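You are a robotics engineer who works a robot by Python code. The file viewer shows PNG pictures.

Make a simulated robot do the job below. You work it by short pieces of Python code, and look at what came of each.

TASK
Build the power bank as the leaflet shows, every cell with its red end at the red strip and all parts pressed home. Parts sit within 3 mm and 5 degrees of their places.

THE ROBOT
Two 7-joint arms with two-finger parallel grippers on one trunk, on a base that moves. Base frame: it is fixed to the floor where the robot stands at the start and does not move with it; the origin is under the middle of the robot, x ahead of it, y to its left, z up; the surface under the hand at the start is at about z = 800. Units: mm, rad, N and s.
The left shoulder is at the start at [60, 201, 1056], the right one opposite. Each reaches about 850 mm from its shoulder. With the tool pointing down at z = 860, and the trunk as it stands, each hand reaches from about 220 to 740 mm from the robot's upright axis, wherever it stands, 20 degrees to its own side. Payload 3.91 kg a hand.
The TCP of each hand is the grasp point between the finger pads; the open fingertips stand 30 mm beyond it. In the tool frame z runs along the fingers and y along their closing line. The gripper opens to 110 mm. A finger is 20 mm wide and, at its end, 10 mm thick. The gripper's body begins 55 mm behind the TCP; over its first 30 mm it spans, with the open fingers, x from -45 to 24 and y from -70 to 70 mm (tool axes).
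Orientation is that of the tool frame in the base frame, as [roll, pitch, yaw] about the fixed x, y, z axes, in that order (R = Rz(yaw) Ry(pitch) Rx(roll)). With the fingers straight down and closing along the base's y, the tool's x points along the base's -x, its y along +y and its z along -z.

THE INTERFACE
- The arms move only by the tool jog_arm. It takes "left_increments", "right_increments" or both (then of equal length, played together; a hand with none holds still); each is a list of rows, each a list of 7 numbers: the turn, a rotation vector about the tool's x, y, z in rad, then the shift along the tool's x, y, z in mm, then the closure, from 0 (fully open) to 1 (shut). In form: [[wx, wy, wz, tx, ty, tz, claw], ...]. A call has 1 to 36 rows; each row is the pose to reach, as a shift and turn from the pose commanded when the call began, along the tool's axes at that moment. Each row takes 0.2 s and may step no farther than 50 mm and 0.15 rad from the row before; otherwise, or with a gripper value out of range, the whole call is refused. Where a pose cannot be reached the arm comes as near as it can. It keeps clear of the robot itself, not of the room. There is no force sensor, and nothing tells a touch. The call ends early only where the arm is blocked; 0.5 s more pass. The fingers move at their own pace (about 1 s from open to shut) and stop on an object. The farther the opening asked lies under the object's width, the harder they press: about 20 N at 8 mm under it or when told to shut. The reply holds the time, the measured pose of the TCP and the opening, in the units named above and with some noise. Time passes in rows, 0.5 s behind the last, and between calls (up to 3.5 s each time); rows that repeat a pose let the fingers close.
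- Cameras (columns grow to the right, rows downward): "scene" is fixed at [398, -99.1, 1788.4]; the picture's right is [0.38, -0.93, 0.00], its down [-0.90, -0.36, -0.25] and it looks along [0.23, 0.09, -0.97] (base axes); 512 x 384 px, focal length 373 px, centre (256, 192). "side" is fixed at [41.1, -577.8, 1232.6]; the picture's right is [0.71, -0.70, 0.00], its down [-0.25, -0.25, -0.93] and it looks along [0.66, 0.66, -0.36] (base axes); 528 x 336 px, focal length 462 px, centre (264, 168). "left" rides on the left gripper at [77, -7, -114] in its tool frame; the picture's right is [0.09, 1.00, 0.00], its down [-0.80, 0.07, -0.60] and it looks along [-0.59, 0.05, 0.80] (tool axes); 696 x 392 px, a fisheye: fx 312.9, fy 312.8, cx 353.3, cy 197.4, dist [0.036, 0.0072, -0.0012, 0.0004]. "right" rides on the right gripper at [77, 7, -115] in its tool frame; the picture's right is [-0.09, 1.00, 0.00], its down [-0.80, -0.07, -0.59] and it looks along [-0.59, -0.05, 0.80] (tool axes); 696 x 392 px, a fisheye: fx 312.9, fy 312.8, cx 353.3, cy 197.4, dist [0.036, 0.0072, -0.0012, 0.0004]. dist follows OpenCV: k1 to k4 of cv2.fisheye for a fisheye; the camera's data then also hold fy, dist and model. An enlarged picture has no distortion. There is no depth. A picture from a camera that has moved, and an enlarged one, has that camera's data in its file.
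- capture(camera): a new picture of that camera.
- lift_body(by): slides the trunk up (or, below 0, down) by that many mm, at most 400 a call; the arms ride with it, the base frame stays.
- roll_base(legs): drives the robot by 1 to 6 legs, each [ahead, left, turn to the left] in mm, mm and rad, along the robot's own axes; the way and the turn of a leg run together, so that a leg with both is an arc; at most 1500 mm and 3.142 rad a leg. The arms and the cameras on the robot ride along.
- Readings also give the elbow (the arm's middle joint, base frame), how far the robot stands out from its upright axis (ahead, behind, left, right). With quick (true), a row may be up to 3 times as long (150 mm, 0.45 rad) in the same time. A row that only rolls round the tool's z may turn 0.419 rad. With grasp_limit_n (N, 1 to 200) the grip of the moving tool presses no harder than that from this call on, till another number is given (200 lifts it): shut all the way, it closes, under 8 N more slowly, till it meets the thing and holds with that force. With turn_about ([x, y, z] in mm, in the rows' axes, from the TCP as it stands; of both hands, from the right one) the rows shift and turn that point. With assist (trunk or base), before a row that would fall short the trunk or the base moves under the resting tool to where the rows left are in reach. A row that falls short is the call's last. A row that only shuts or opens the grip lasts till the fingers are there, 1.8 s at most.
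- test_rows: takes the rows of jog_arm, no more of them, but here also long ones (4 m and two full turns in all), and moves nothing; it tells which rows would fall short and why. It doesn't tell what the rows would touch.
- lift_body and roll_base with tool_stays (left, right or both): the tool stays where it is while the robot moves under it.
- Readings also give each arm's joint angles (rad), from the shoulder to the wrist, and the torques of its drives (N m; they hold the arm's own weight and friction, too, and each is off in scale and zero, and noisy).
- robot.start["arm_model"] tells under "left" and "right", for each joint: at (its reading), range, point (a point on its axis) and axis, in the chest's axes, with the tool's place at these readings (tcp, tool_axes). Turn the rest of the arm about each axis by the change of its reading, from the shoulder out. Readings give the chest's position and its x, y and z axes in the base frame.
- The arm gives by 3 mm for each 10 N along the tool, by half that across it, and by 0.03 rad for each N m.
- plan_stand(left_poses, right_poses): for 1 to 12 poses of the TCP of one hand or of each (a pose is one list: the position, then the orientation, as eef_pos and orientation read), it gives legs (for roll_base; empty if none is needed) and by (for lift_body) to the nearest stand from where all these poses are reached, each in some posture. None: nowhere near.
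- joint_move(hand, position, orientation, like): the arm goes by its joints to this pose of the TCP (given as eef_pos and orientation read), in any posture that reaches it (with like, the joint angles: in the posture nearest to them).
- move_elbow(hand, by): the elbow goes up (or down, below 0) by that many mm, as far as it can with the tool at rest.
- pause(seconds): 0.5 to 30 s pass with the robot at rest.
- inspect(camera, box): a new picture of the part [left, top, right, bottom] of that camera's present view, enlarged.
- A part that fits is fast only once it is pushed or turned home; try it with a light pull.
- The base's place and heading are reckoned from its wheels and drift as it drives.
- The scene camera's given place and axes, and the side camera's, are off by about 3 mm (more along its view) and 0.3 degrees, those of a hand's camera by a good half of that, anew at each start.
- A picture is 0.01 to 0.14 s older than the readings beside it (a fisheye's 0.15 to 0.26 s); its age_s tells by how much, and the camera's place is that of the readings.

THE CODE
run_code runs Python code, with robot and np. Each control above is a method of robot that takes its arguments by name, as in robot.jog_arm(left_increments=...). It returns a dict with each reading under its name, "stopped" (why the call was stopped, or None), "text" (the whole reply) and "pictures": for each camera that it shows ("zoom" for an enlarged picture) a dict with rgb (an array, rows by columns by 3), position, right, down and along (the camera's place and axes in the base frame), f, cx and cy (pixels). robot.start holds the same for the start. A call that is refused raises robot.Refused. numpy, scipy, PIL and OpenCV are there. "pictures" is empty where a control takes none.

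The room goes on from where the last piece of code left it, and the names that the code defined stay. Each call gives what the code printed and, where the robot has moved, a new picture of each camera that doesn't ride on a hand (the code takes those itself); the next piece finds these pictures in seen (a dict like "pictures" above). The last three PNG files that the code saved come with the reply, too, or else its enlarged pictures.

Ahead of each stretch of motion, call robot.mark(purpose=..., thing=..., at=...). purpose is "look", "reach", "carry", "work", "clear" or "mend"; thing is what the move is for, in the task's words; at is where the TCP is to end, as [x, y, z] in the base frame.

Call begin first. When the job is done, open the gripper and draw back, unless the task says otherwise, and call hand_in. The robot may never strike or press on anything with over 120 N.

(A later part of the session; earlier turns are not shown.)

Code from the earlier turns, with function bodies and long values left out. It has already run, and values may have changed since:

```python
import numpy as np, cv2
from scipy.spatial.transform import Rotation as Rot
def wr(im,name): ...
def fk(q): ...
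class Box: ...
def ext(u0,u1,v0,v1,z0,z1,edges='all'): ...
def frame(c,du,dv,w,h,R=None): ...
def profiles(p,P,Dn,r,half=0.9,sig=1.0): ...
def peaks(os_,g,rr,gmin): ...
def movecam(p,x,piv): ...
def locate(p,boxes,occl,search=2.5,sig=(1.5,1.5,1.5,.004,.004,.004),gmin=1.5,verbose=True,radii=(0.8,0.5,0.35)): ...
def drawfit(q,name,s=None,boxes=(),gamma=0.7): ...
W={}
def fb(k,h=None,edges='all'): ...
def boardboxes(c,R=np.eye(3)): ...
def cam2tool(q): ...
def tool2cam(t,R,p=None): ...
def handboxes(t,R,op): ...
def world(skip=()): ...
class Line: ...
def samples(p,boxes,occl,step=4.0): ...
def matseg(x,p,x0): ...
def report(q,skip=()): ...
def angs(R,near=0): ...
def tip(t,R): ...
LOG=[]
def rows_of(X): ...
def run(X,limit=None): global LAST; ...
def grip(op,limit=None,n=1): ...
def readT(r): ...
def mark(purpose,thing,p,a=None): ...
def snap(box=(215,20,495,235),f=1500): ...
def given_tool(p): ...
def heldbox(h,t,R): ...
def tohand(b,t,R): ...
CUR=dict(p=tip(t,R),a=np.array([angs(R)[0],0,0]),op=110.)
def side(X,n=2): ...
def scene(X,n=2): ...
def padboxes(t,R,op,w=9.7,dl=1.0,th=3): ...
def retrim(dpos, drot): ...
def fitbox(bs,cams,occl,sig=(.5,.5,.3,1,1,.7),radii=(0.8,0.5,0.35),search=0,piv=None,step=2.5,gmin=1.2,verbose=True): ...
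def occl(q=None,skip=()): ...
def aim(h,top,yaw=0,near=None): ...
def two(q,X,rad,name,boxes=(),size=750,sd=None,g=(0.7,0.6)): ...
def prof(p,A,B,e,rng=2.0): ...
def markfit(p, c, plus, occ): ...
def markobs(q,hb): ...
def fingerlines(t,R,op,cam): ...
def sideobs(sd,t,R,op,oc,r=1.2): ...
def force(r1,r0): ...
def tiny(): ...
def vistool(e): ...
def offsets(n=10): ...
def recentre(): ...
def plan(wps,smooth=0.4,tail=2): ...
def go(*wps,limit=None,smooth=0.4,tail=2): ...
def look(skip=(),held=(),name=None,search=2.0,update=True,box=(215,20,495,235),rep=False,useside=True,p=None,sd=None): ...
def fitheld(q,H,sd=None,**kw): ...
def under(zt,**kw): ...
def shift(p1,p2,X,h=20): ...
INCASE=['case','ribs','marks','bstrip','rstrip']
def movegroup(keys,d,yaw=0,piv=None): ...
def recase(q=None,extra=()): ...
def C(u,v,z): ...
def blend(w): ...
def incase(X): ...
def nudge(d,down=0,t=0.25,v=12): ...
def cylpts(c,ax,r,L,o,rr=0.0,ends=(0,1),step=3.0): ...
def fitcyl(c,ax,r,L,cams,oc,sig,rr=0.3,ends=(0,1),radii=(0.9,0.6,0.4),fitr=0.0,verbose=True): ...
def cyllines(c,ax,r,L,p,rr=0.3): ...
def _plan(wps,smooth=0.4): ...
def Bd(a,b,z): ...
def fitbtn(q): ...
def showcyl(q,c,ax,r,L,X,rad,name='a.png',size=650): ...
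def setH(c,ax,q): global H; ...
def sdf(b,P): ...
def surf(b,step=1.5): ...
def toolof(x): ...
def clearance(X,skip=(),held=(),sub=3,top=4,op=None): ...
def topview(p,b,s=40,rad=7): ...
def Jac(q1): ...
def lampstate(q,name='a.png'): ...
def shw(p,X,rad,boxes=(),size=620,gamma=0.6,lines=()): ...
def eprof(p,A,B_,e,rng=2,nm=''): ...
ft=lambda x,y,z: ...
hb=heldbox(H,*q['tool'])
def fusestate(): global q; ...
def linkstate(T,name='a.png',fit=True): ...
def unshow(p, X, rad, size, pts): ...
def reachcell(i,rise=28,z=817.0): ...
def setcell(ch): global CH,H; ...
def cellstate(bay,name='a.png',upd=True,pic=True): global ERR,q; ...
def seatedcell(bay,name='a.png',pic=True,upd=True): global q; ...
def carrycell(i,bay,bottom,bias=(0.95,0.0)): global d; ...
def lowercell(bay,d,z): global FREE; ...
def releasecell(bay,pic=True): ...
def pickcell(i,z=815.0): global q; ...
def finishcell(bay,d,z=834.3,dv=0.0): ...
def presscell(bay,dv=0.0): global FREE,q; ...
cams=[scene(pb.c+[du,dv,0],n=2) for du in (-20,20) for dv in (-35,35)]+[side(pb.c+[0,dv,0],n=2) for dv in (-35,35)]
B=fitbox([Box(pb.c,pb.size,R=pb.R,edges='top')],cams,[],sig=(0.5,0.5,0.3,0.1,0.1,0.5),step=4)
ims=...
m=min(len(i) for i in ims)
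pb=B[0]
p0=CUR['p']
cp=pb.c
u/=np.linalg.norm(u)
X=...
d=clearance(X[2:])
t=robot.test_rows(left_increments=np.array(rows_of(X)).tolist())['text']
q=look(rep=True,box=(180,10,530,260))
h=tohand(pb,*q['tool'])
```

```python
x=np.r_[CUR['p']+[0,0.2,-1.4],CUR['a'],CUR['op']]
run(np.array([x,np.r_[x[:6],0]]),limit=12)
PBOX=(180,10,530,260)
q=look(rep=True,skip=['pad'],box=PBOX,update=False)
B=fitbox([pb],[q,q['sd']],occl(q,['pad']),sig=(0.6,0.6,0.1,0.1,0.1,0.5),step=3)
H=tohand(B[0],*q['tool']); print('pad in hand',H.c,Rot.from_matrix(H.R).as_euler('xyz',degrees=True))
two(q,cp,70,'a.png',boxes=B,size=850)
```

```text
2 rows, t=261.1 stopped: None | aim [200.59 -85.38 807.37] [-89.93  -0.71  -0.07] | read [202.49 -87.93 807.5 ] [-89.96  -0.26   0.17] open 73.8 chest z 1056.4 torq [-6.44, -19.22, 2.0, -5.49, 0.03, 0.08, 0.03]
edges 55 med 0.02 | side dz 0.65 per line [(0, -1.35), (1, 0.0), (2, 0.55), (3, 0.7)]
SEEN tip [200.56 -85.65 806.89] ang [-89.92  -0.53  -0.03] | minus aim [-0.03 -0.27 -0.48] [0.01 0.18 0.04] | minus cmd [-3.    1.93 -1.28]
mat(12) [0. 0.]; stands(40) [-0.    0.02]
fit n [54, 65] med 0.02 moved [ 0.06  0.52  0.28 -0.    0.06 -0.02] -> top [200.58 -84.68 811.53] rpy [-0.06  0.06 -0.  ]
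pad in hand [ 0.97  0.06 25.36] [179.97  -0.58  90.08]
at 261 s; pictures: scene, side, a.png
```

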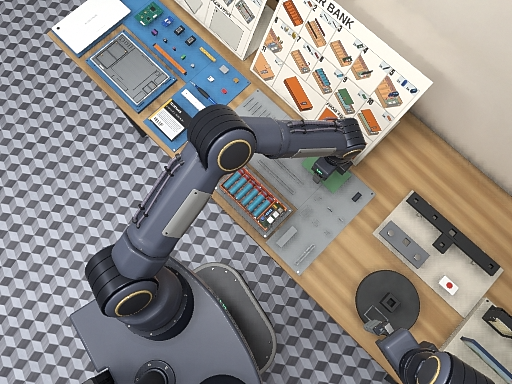

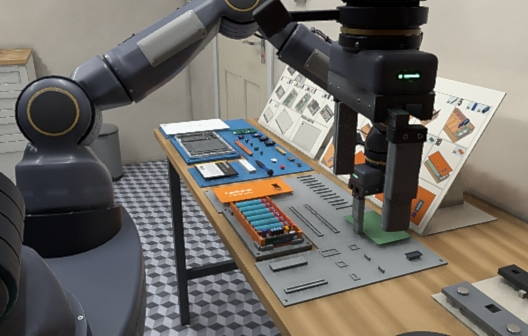

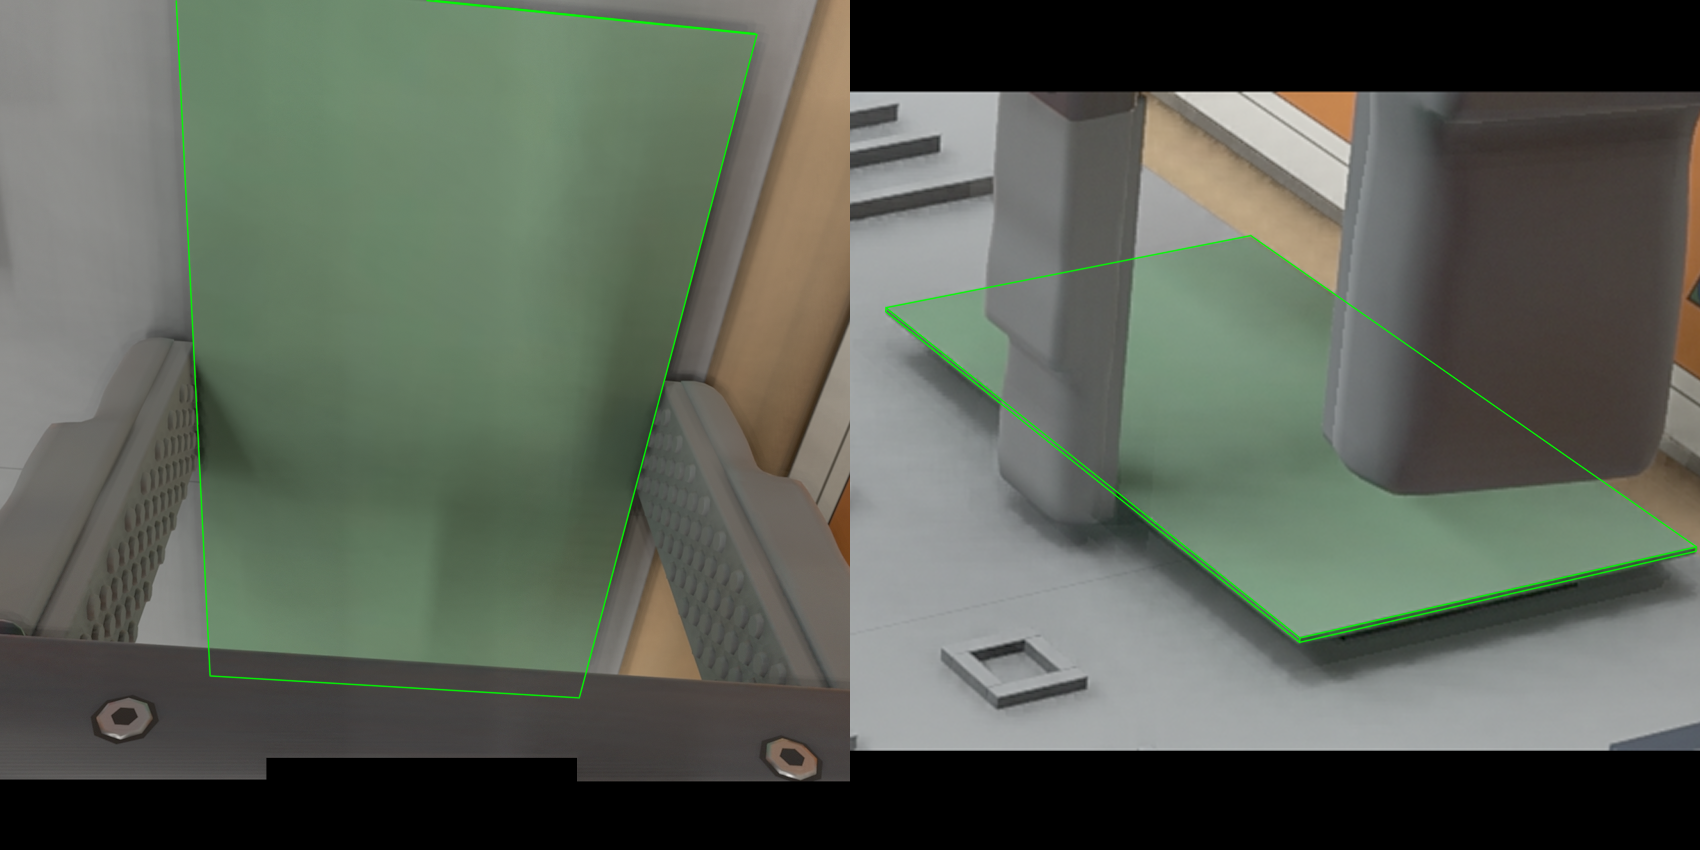

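```python
del W['pad']
recase()
recentre()
yaw=np.degrees(np.arctan2(*W['case'][0].R[[1,0],0]))
TP=C(0,21.8,832.5)
p,a=aim(H,[TP[0]+0.3,TP[1],842.5],yaw,near=-90); print(p,a,CUR)
p0=CUR['p']; u=(p-p0)[:2]; u/=np.linalg.norm(u)
X=plan([dict(dz=26,v=70),dict(p=[p0[0]+u[0]*50,p0[1]+u[1]*50,850],a=a),dict(p=[p[0]-u[0]*10,p[1]-u[1]*10,851]),dict(p=[p[0],p[1],p[2]+7],v=60),dict(p=p,v=40)])
d=clearance(X[2:],held=[H],op=74); assert d>2.5
mark('carry','green pad',[p[0],p[1],833.8],a)
run(X); assert CUR['opm']>72
def platestate(T,name='a.png',size=850,rad=75,upd=True,ends=(-45,45)):
    global q,H,hb,sds
    q=look(held=[H],box=PBOX,rep=True)
    hb=heldbox(H,*q['tool'])
    sds=[side(hb.c+[0,dv,-3],n=2) for dv in ends]
    B=fitbox([hb],[q]+sds,occl(q),sig=(0.3,0.6,0.4,0.5,0.5,0.3),step=3)
    if upd: H=tohand(B[0],*q['tool'])
    hb=B[0]
    print('top minus target',hb.c-T,'rpy',Rot.from_matrix(hb.R).as_euler('xyz',degrees=True),'case yaw %.2f'%yaw,'H',H.c)
    two(q,T,rad,name,boxes=[hb]+W['case'][:3],size=size)
platestate(TP)
```

```text
case at [ 0.07 -0.5 ] yaw -0.00 moved [ 0.22 -0.02]
[  0.36  20.33 837.86] [-89.92  -0.58   0.03] {'p': array([200.57, -85.49, 808.18]), 'a': array([-90.  ,   0.  ,  -0.02]), 'op': 0.0, 'opm': 73.8}
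clearance: [(('hand', 'case', 1), 4.1, 9), (('hand', 'case', 0), 4.9, 9), (('hand', 'cellS3', 0), 7.3, 9), (('hand', 'cellS2', 0), 7.3, 9)]
14 rows, t=264.0 stopped: None | aim [  0.36  20.33 837.86] [-89.92  -0.58   0.03] | read [  2.57  19.87 836.71] [-90.01  -1.07   0.4 ] open 73.8 chest z 1054.3 torq [-3.49, -12.07, 1.48, -3.88, 0.07, 0.07, -0.01]
edges 143 med 0.05 | side dz -0.25 per line [(2, 0.05), (3, -0.25)]
SEEN tip [ -0.26  21.16 836.17] ang [-89.9   -0.84   0.28] | minus aim [-0.62  0.83 -1.69] [ 0.02 -0.26  0.25] | minus cmd [-3.52  2.63 -0.02]
case(49) [0.   0.01]; stands(94) [-0.   -0.04]
fit n [54, 61, 67] med 0.03 moved [-0.09  0.07 -0.39 -0.04 -0.41 -0.07] -> top [ -0.36  22.18 840.42] rpy [ 0.21 -0.67 -0.05]
top minus target [-0.43  0.88  7.92] rpy [ 0.21 -0.67 -0.05] case yaw -0.00 H [ 1.04 -0.03 25.75]
at 264 s; pictures: scene, side, a.png
```

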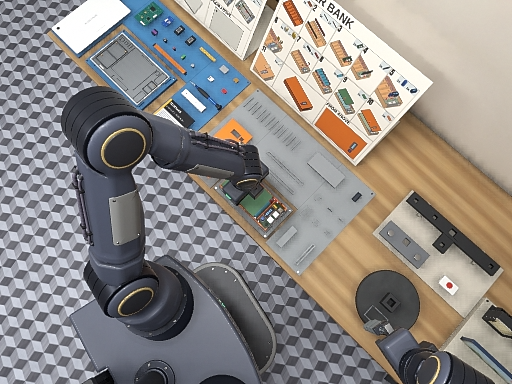

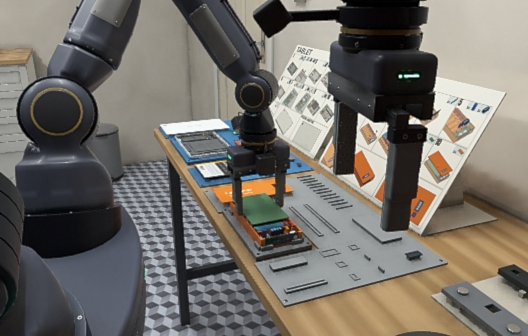

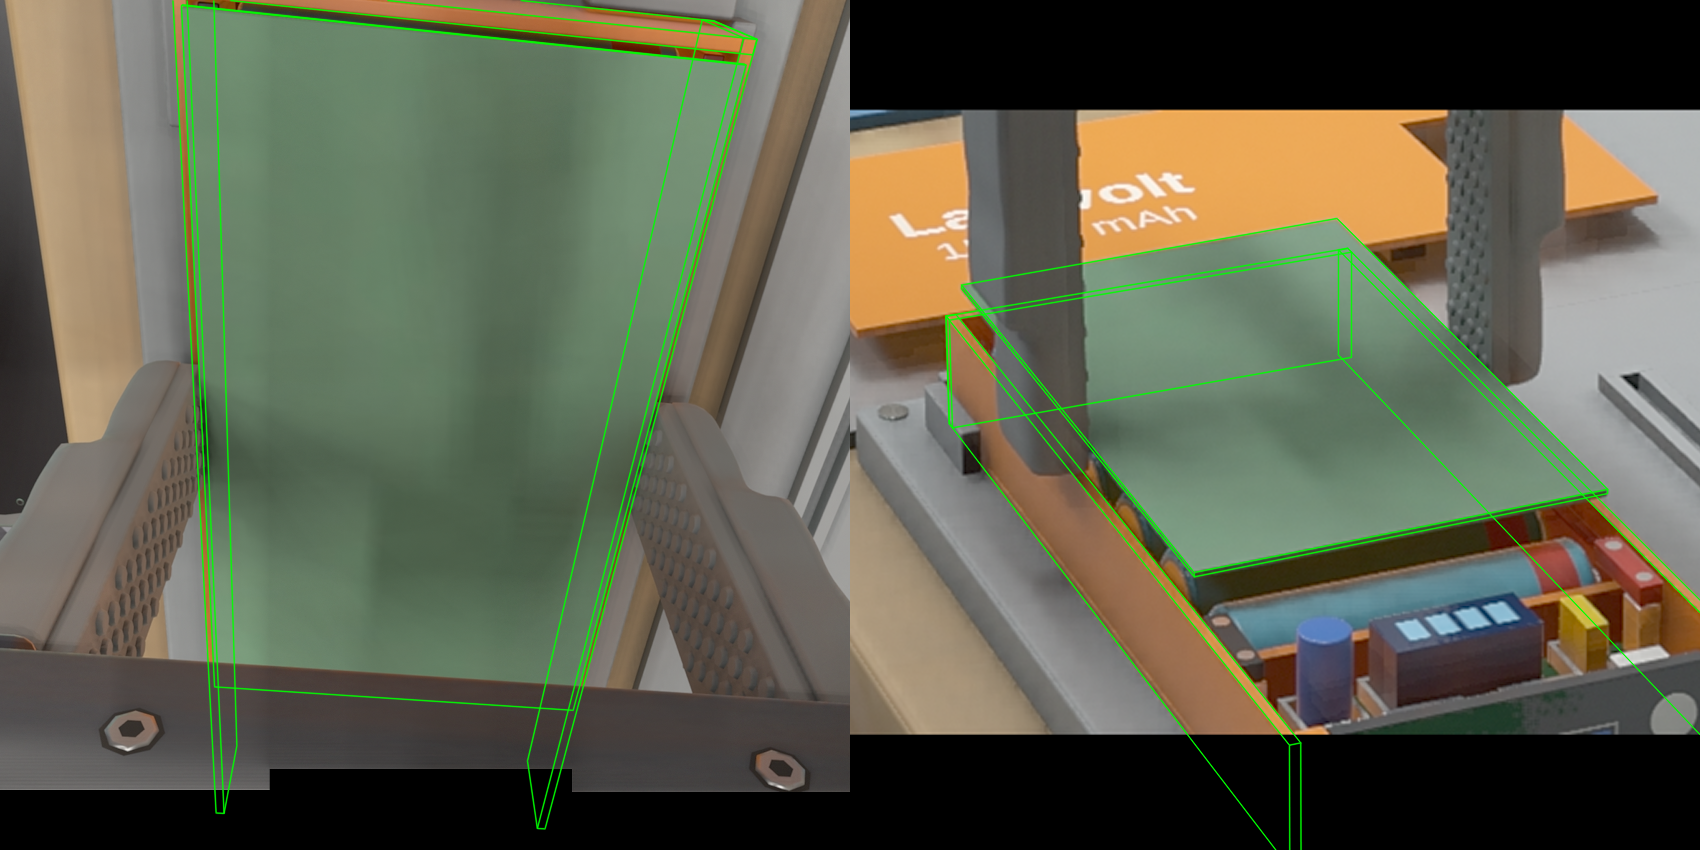

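```python
FREE=LOG[-1]['r']
go(dict(p=CUR['p']+[0.05,-0.55,-1.9],t=0.35),smooth=0.2,tail=2)
platestate(TP); print(force(LOG[-1]['r'],FREE))
```

```text
5 rows, t=265.1 stopped: None | aim [ -0.21  20.61 834.27] [-89.9   -0.84   0.28] | read [  2.75  17.89 836.21] [-90.01  -1.07   0.4 ] open 73.8 chest z 1054.3 torq [-3.55, -11.73, 1.43, -3.63, 0.03, 0.02, 0.0]
edges 149 med 0.04 | side dz -0.15 per line [(2, 0.05), (3, -0.25)]
SEEN tip [  0.05  19.55 834.94] ang [-89.91  -0.9    0.29] | minus aim [ 0.25 -1.06  0.67] [-0.01 -0.06  0.01] | minus cmd [-3.27  1.58  0.65]
case(52) [0. 0.]; stands(95) [-0.   -0.05]
fit n [54, 60, 67] med 0.03 moved [ 0.04 -0.    0.06 -0.02  0.05  0.01] -> top [ -0.02  20.56 839.25] rpy [ 0.21 -0.68 -0.05]
top minus target [-0.09 -0.74  6.75] rpy [ 0.21 -0.68 -0.05] case yaw -0.00 H [ 1.04  0.   25.69]
[0.08 0.3  0.93]
at 265 s; pictures: scene, side, a.png
```

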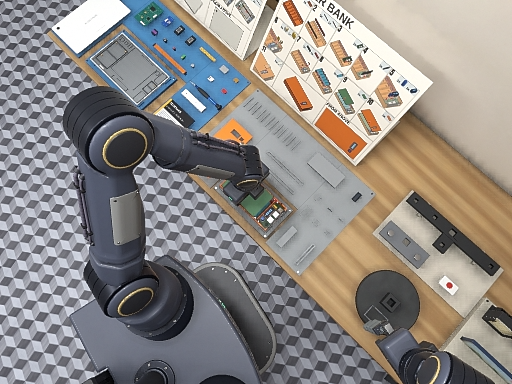

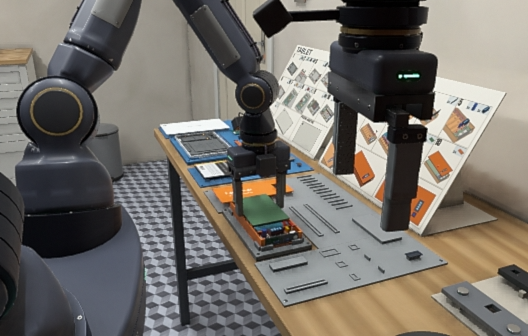

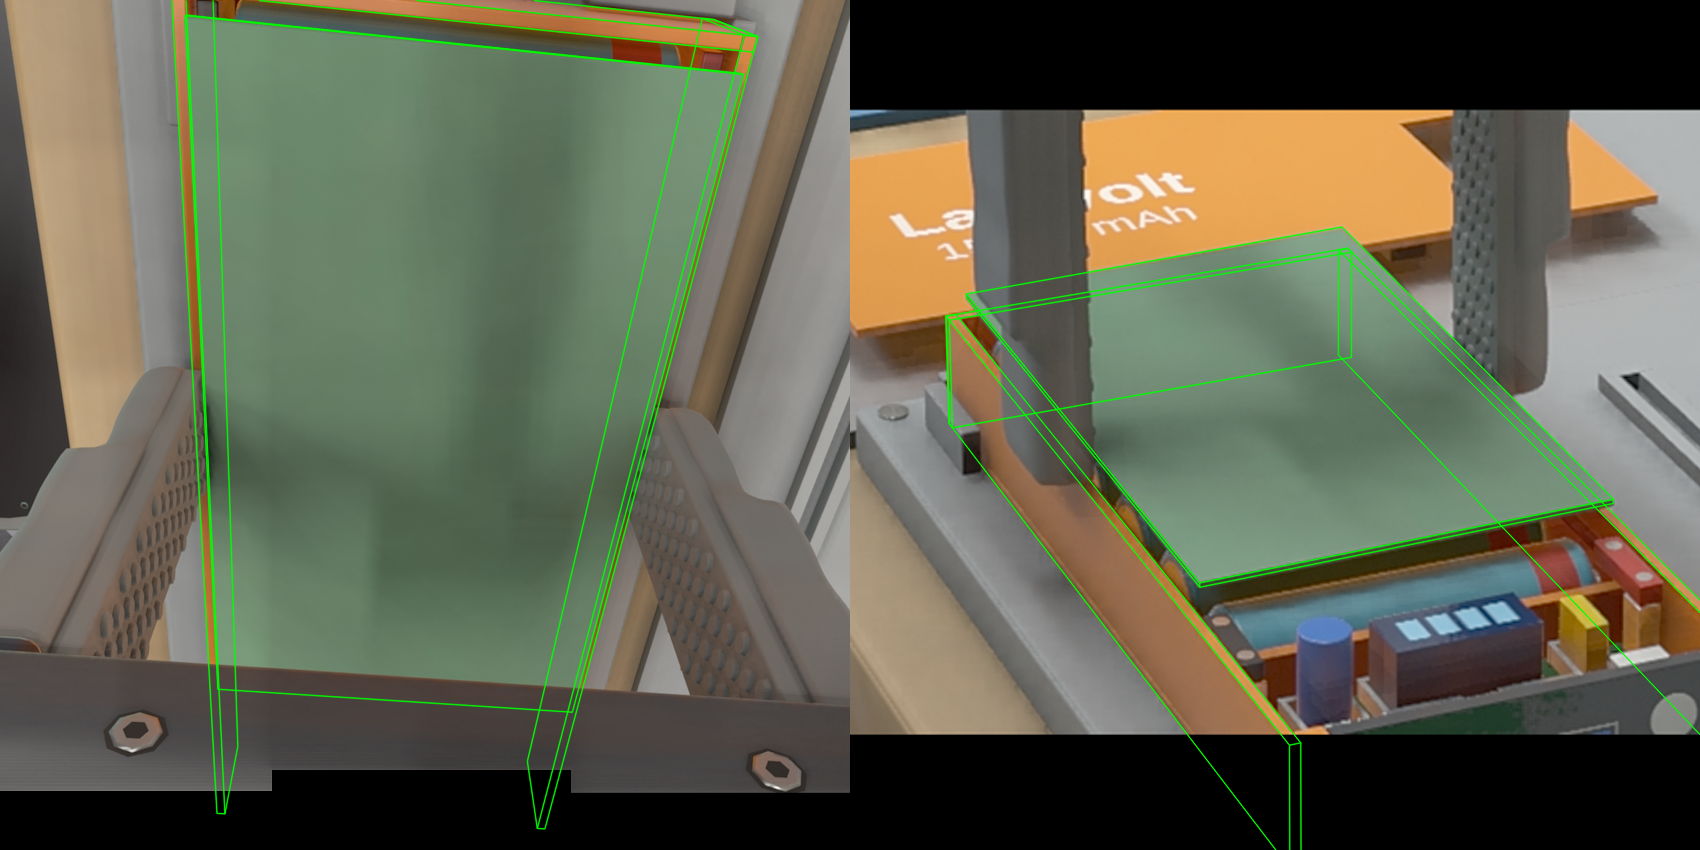

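```python
x0=np.r_[CUR['p'],CUR['a'],79.0]; x1=x0.copy(); x1[2]+=1.5
run(np.array([x0,x1,x1]))
PS=Box(C(0,21.3,832.5),(74.5,120.3,0.8),yaw=yaw,edges='top')
W['padS']=[PS]
q=look(skip=['padS'],held=[],box=PBOX,rep=True)
sds=[side(PS.c+[0,dv,-3],n=2) for dv in (-45,45)]
B=fitbox([PS],[q]+sds,occl(q,['padS']),sig=(0.6,1.0,0.4,0.5,0.5,0.5),step=3,search=1.0)
print('in case',incase(B[0].c))
two(q,TP,75,'a.png',boxes=[],size=850)
```

```text
3 rows, t=266.3 stopped: None | aim [  0.05  19.55 836.44] [-89.91  -0.9    0.29] | read [  2.54  16.96 836.7 ] [-90.01  -0.95   0.4 ] open 78.7 chest z 1054.3 torq [-3.61, -11.71, 1.5, -3.58, 0.03, 0.02, 0.0]
edges 200 med 0.03 | side dz 0.70 per line [(0, 0.55), (1, 1.0), (2, 0.4), (3, 0.05)]
SEEN tip [  0.49  19.5  835.43] ang [-89.91  -0.81   0.28] | minus aim [ 0.44 -0.05 -1.01] [ 0.    0.09 -0.01] | minus cmd [-2.82  1.53 -0.37]
case(92) [-0.02  0.  ]; stands(90) [-0.01 -0.08]; bstrip(17) [0.11 0.1 ]
fit n [67, 61, 74] med 0.02 moved [ 0.52 -0.51  0.3   0.   -0.08 -0.07] -> top [  0.6   20.29 832.8 ] rpy [ 0.   -0.08 -0.08]
in case [  0.52  20.79 832.8 ]
at 266 s; pictures: scene, side, a.png
```

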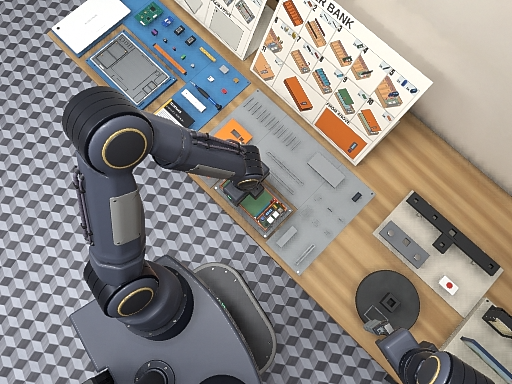

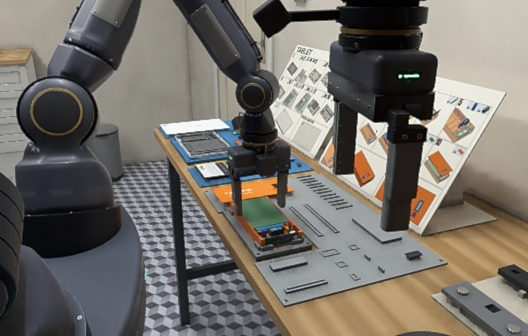

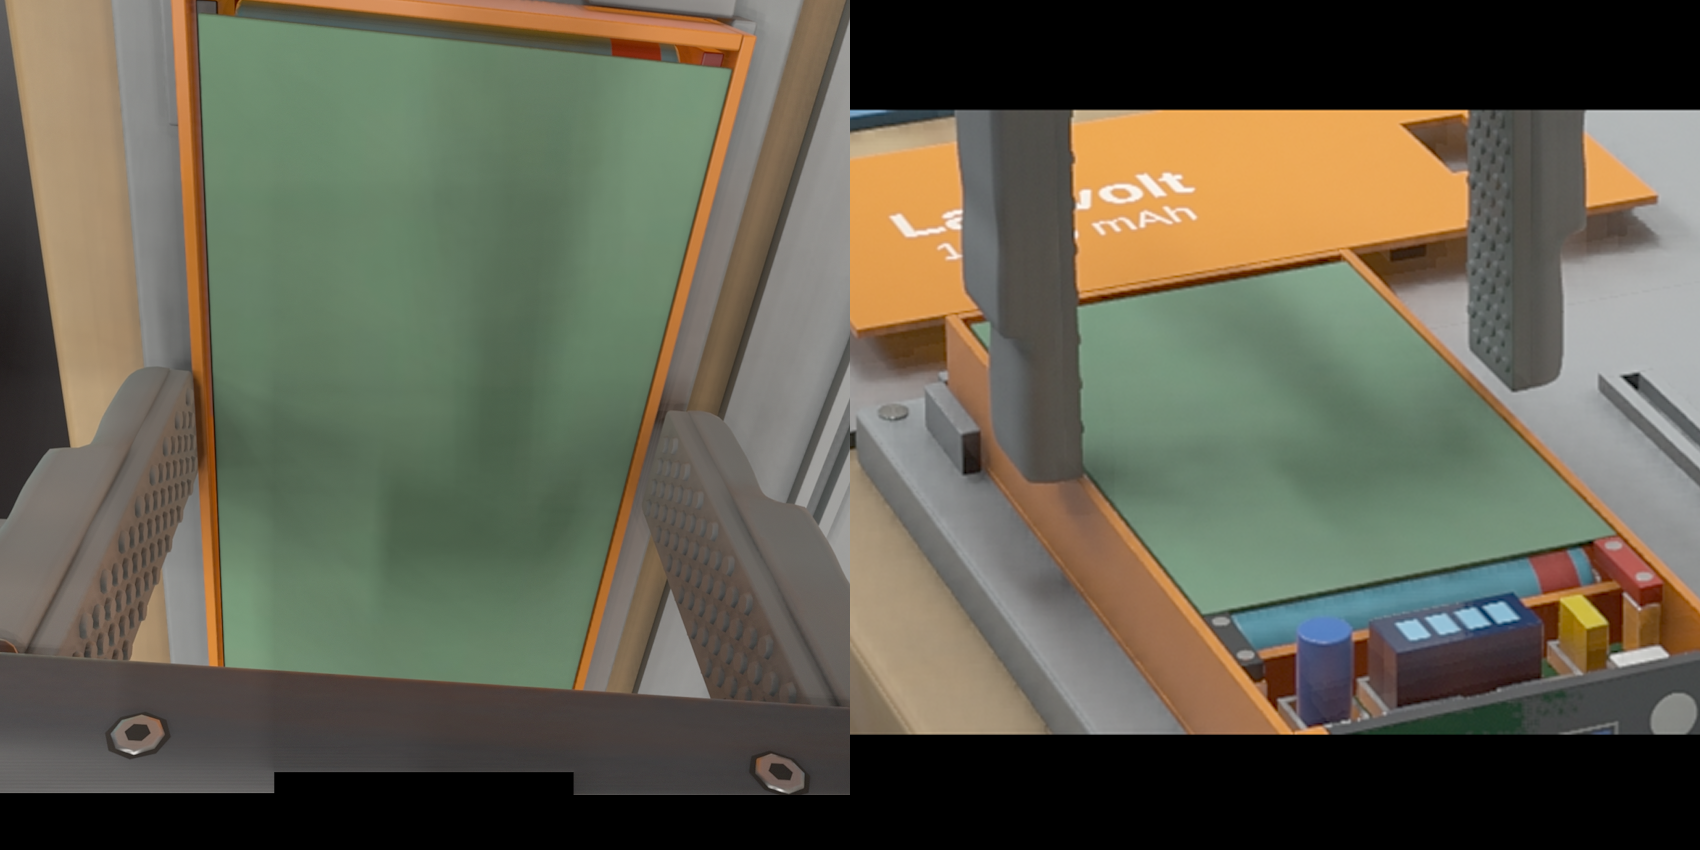

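```python
W['padS']=[Box(B[0].c,PS.size,R=B[0].R,edges='top')]; INCASE.append('padS')
FREE=LOG[-1]['r']
c0=B[0].c
mark('work','green pad',[c0[0]-0.5,c0[1]+1.3,832.6],[-90,0,0])
CUR['op']=3
X=plan([dict(p=[c0[0],c0[1],836.0],a=[-90,0,0],t=0.7),dict(p=[c0[0],c0[1],834.3],t=0.55),dict(p=[c0[0],c0[1],831.5],t=0.35),dict(p=[c0[0]-0.5,c0[1]+1.4,831.5],t=0.4)],smooth=0.2,tail=2); X[:,6]=3
run(X,limit=200)
q=look(skip=['padS'],box=PBOX,rep=True,update=False); print(force(LOG[-1]['r'],FREE))
sds=[side(PS.c+[0,dv,-3],n=2) for dv in (-45,45)]
B=fitbox(W['padS'],[q]+sds,occl(q,['padS']),sig=(0.6,1.0,0.3,0.3,0.3,0.5),step=3,search=1.5)
print('in case',incase(B[0].c))
two(q,TP,75,'a.png',boxes=[],size=850)
```

```text
13 rows, t=269.0 stopped: None | aim [  0.1   21.69 831.5 ] [-90.   0.   0.] | read [  2.13  19.44 834.8 ] [-89.96  -0.49  -0.11] open 3.4 chest z 1054.3 torq [-2.79, -11.33, 0.86, -2.75, 0.02, 0.31, 0.01]
edges 232 med 0.04 | side dz -0.15 per line [(0, -1.8), (1, -0.15), (2, -1.8), (3, -0.45)]
SEEN tip [ -0.25  20.42 833.16] ang [-89.92  -0.44  -0.21] | minus aim [-0.35 -1.28  1.66] [ 0.08 -0.44 -0.21] | minus cmd [-3.2   0.26  1.31]
case(101) [-0.02  0.  ]; stands(113) [-0.   -0.09]; bstrip(17) [0.12 0.12]
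[ 1.61 -1.12  1.01]
fit n [65, 78, 77] med 0.03 moved [-0.31  0.13  0.01  0.   -0.06 -0.03] -> top [  0.29  20.42 832.81] rpy [ 0.01 -0.15 -0.1 ]
in case [  0.22  20.92 832.81]
at 269 s; pictures: scene, side, a.png
```

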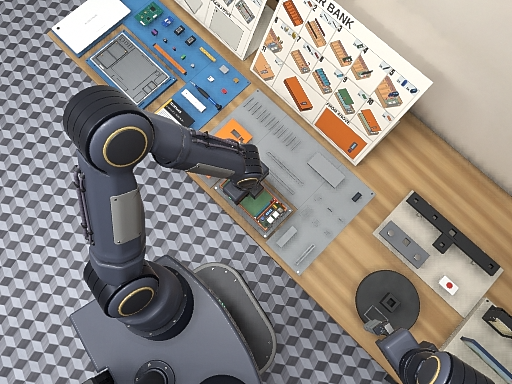

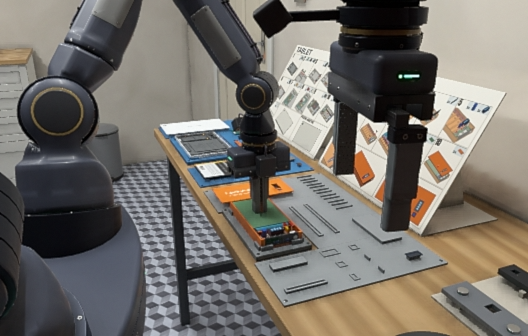

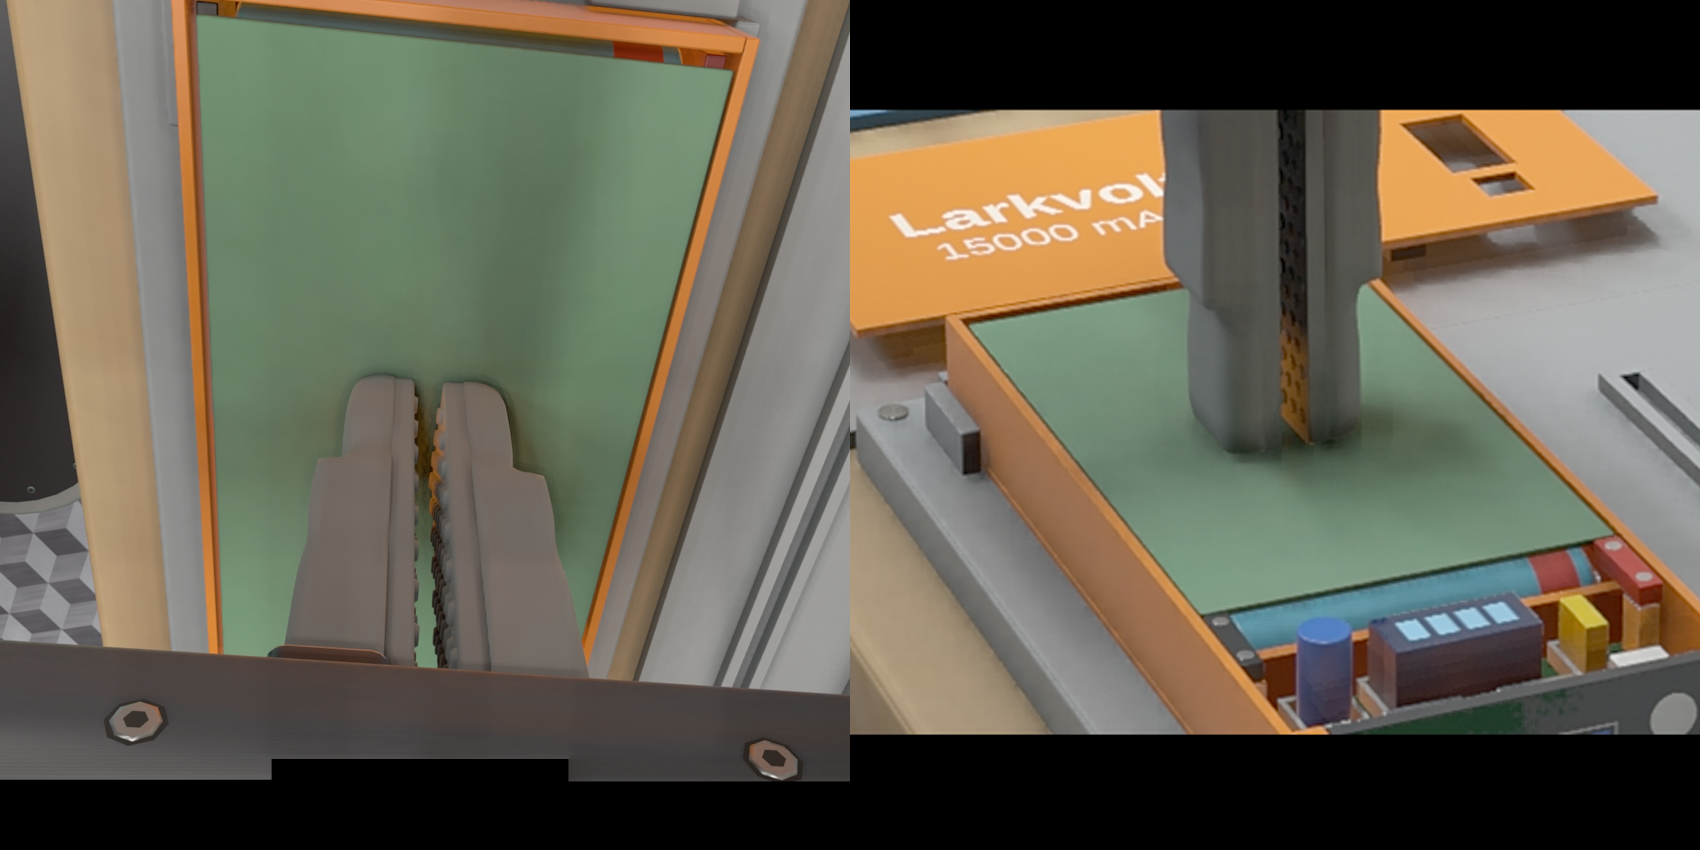

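```python
W['padS']=[Box(B[0].c,PS.size,R=B[0].R,edges='top')]
go(dict(p=CUR['p']+[0,1.3,0],t=0.4),smooth=0.2,tail=2)
q=look(skip=['padS'],box=PBOX,rep=True,update=False); print(force(LOG[-1]['r'],FREE))
sds=[side(PS.c+[0,dv,-3],n=2) for dv in (-45,45)]
B=fitbox(W['padS'],[q]+sds,occl(q,['padS']),sig=(0.6,1.0,0.3,0.3,0.3,0.5),step=3,search=1.5)
print('in case',incase(B[0].c))
two(q,TP,75,'a.png',boxes=[],size=850)
```

```text
5 rows, t=270.1 stopped: None | aim [  0.1   22.99 831.5 ] [-90.   0.   0.] | read [  0.48  20.26 833.4 ] [-89.96  -0.49  -0.11] open 3.8 chest z 1054.3 torq [-2.54, -10.91, 0.56, -4.0, -0.16, 0.2, 0.01]
edges 227 med 0.04 | side dz -0.45 per line [(0, 0.65), (1, -0.45), (2, -1.75), (3, -0.7)]
SEEN tip [ -0.46  21.67 833.07] ang [-89.91  -0.17  -0.34] | minus aim [-0.55 -1.33  1.57] [ 0.09 -0.17 -0.34] | minus cmd [-3.41  0.21  1.22]
case(101) [-0.02  0.  ]; stands(108) [ 0.02 -0.1 ]; bstrip(17) [-0.02  0.11]
[-1.16 -2.28  4.16]
fit n [48, 71, 69] med 0.02 moved [-0.71  0.67  0.36 -0.03  0.11  0.04] -> top [ -0.42  21.1  833.17] rpy [-0.03 -0.04 -0.06]
in case [ -0.5   21.6  833.17]
at 270 s; pictures: scene, side, a.png
```

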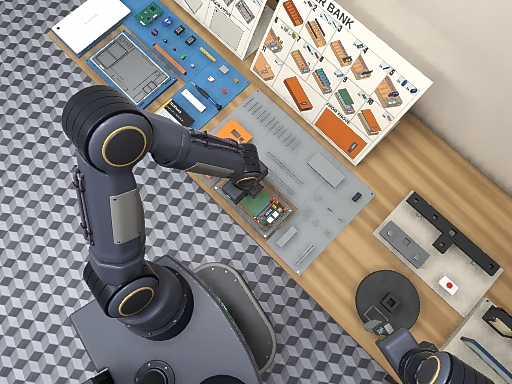

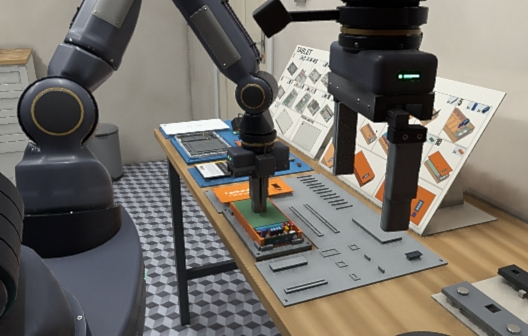

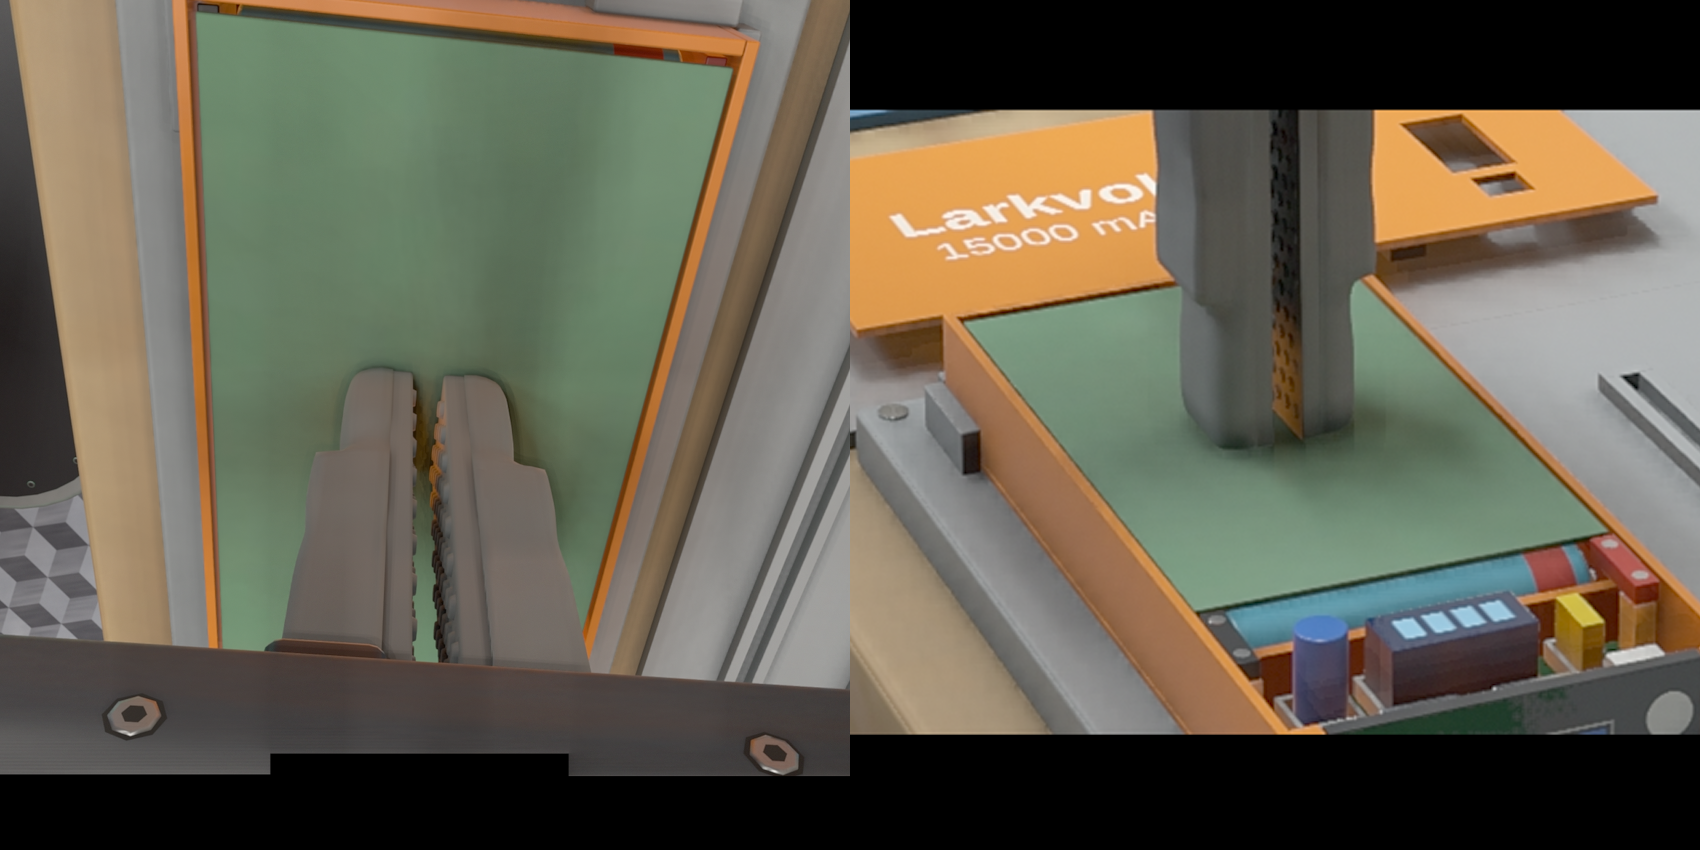

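```python
go(dict(p=[CUR['p'][0],CUR['p'][1]-0.7,822.4],v=24),smooth=0.2,tail=2)
recase()
W['padS']=[Box(C(0,21.8,832.6),PS.size,yaw=yaw,edges='top')]
q=look(skip=['padS'],box=PBOX,rep=True,update=False); print(force(LOG[-1]['r'],FREE))
sds=[side(PS.c+[0,dv,-3],n=2) for dv in (-45,45)]
B=fitbox(W['padS'],[q]+sds,occl(q,['padS']),sig=(0.6,1.0,0.3,0.3,0.3,0.5),step=3,search=1.0)
print('in case',incase(B[0].c))
two(q,TP,75,'a.png',boxes=[],size=850)
```

```text
5 rows, t=271.2 stopped: None | aim [  0.1   22.29 822.4 ] [-90.   0.   0.] | read [  0.73  20.3  832.9 ] [-89.84  -0.72   0.06] open 3.8 chest z 1055.9 torq [-1.28, -4.09, 0.12, -0.55, 0.13, -0.35, -0.04]
case at [-0.38  0.15] yaw 0.03 moved [-0.45  0.65]
edges 167 med 0.05
SEEN tip [  0.44  21.56 823.96] ang [-89.91   0.2   -0.05] | minus aim [ 0.34 -0.73  1.56] [ 0.09  0.2  -0.05] | minus cmd [-2.56  0.81  1.21]
case(79) [0.03 0.  ]; stands(43) [ 0.05 -0.03]; bstrip(31) [-0.03 -0.26]; rstrip(14) [ 0.01 -0.  ]
[-1.49  1.41 24.93]
fit n [44, 78, 77] med 0.05 moved [ 0.03  0.02 -0.01  0.06 -0.68 -0.01] -> top [ -0.37  21.97 832.59] rpy [ 0.06 -0.68 -0.02]
in case [  0.03  21.82 832.59]
at 271 s; pictures: scene, side, a.png
```

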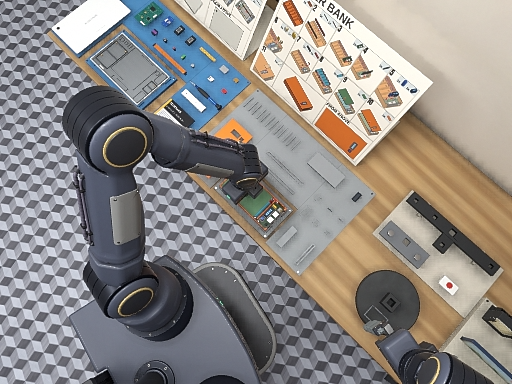

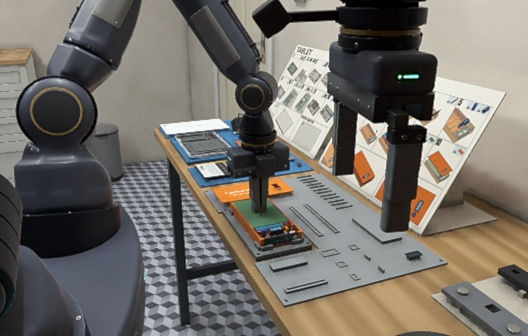

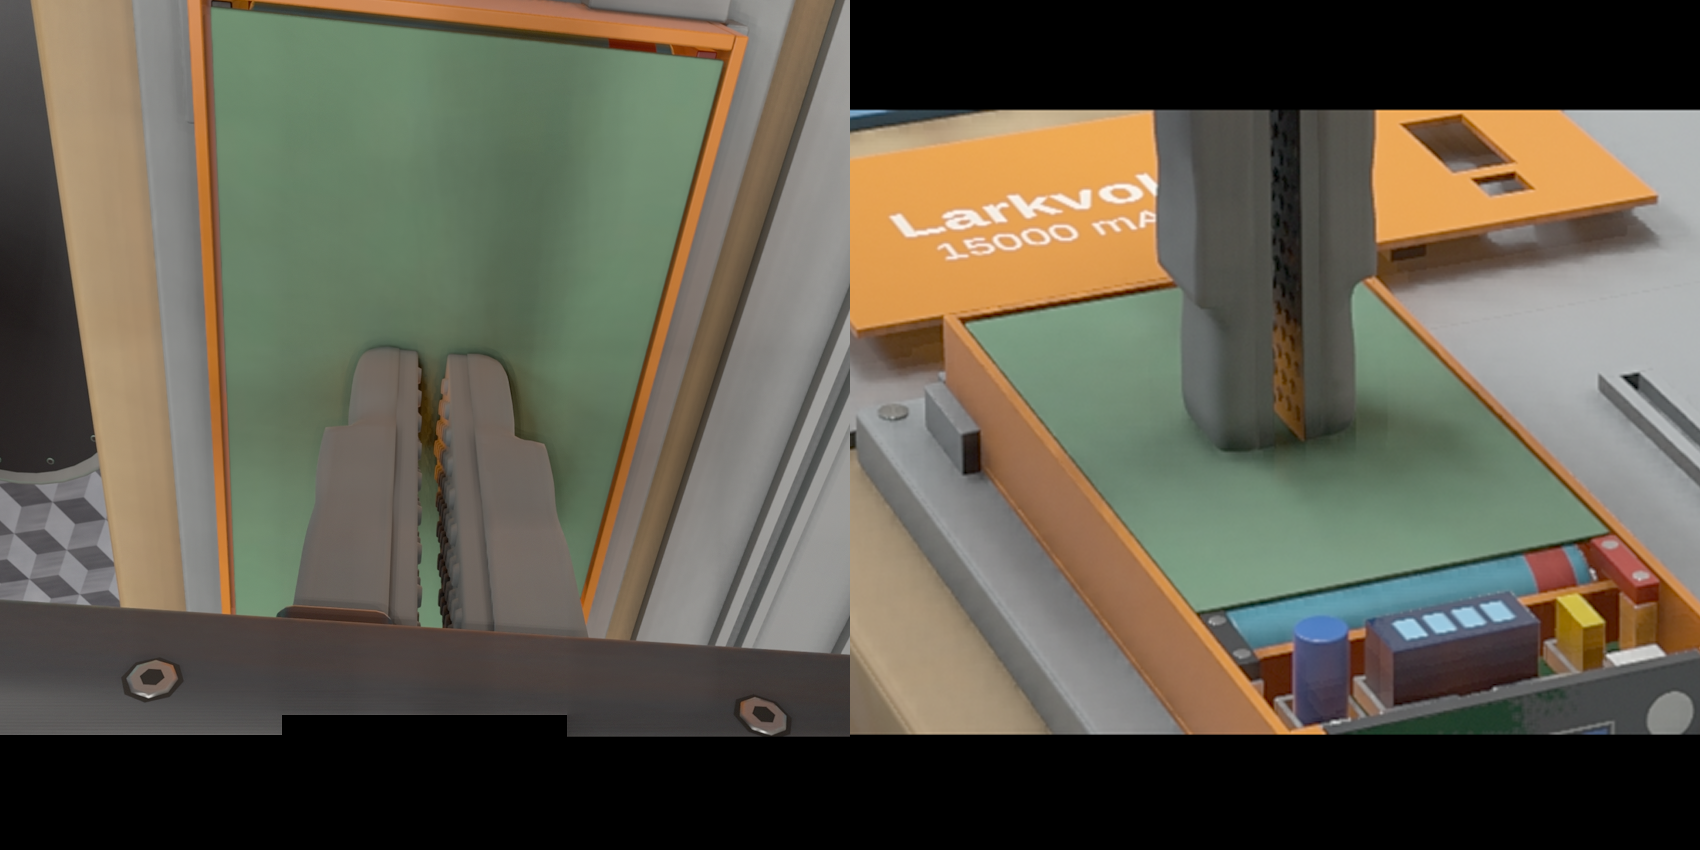

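```python
LOG[-1]['vis']=None
W['padS']=[Box(C(0,21.8,832.7),PS.size,yaw=yaw,edges='top')]
recentre(); print(CUR)
lb=W['lid'][0]; cp=lb.c+[-1.5,0,0]; print(lb.__dict__)
X=plan([dict(dz=28,v=70),dict(p=[12,65,853],a=[-62,0,0],op=96),dict(p=[cp[0]-3,cp[1]-12,843],a=[-2,0,0]),dict(p=[cp[0],cp[1],828],a=[0,0,0],v=80),dict(p=[cp[0],cp[1],810.6],v=50)]); X[2:,6]=96
print(X[:,:4])
d=clearance(X[2:]); t=robot.test_rows(left_increments=np.array(rows_of(X)).tolist())['text']; print(t[:200]); assert d>2.5 and 'every row is in reach' in t
mark('reach','lid',[cp[0],cp[1],810.3],[0,0,0])
run(X,limit=15)
q=look(rep=True,box=PBOX)
h=tohand(lb,*q['tool']); print('lid in hand',h.c,Rot.from_matrix(h.R).as_euler('xyz',degrees=True),'| reading says tip',tip(*LOG[-1]['read'])+[-1.8,1.2,-0.9])
two(q,cp,75,'a.png',boxes=W['lid']+handboxes(*q['tool'],CUR['opm'])[:4:2],size=850)
```

```text
{'p': array([ -0.1 ,  22.58, 823.09]), 'a': array([-90.  ,  -0.06,  -0.23]), 'op': 3.0, 'opm': 3.8}
{'c': array([ 40.11, 165.4 , 813.75]), 'size': array([170.35,  80.15,   2.  ]), 'R': array([[1., 0., 0.],
       [0., 1., 0.],
       [0., 0., 1.]]), 'edges': 'top'}
[[ -0.1   22.58 826.66 -90.  ]
 [ -0.1   22.58 837.02 -90.  ]
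 [  0.77  25.63 847.59 -87.99]
 [  3.32  34.57 851.62 -82.09]
 [  6.77  46.66 852.17 -74.1 ]
 [ 10.2   58.74 852.6  -66.12]
 [ 13.5   70.67 852.22 -58.14]
 [ 16.66  82.46 851.03 -50.15]
 [ 19.8   94.22 849.69 -42.17]
 [ 22.95 105.98 848.36 -34.18]
 [ 26.09 117.75 847.03 -26.2 ]
 [ 29.23 129.51 845.7  -18.22]
 [ 32.37 141.27 844.37 -10.23]
 [ 35.35 152.57 840.4   -3.78]
 [ 37.63 161.49 831.43  -0.66]
 [ 38.56 165.22 820.6   -0.03]
 [ 38.61 165.4  813.15  -0.  ]
 [ 38.61 165.4  810.6    0.  ]
 [ 38.61 165.4  810.6    0.  ]
 [ 38.61 165.4  810.6    0.  ]]
clearance: [(('hand', 'lid', 0), 7.9, 14), (('hand', 'fixture', 0), 8.2, 15), (('hand', 'case', 0), 9.6, 11), (('hand', 'case', 2), 9.6, 11)]
every row is in reach
20 rows, t=275.4 stopped: None | aim [ 38.61 165.4  810.6 ] [0. 0. 0.] | read [ 40.92 162.35 811.4 ] [-0.    0.03 -0.  ] open 95.4 chest z 1055.5 torq [-3.86, -14.07, 0.29, -3.89, 0.01, 0.15, 0.06]
edges 98 med 0.03 | side dz 0.40 per line [(0, 0.9), (1, 0.4)]
SEEN tip [ 37.78 166.05 810.42] ang [ 0.1   0.21 -0.11] | minus aim [-0.83  0.65 -0.18] [ 0.1   0.21 -0.11] | minus cmd [-4.29  2.54 -0.39]
mat(24) [-0.   -0.01]; case(26) [-0.04  0.09]; lid(37) [-0. -0.]; padS(11) [ 0.39 -0.18]
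lid in hand [-2.33 -0.67 26.68] [-179.79   -0.11 -179.9 ] | reading says tip [ 39.12 163.55 810.5 ]
at 275 s; pictures: scene, side, a.png
```

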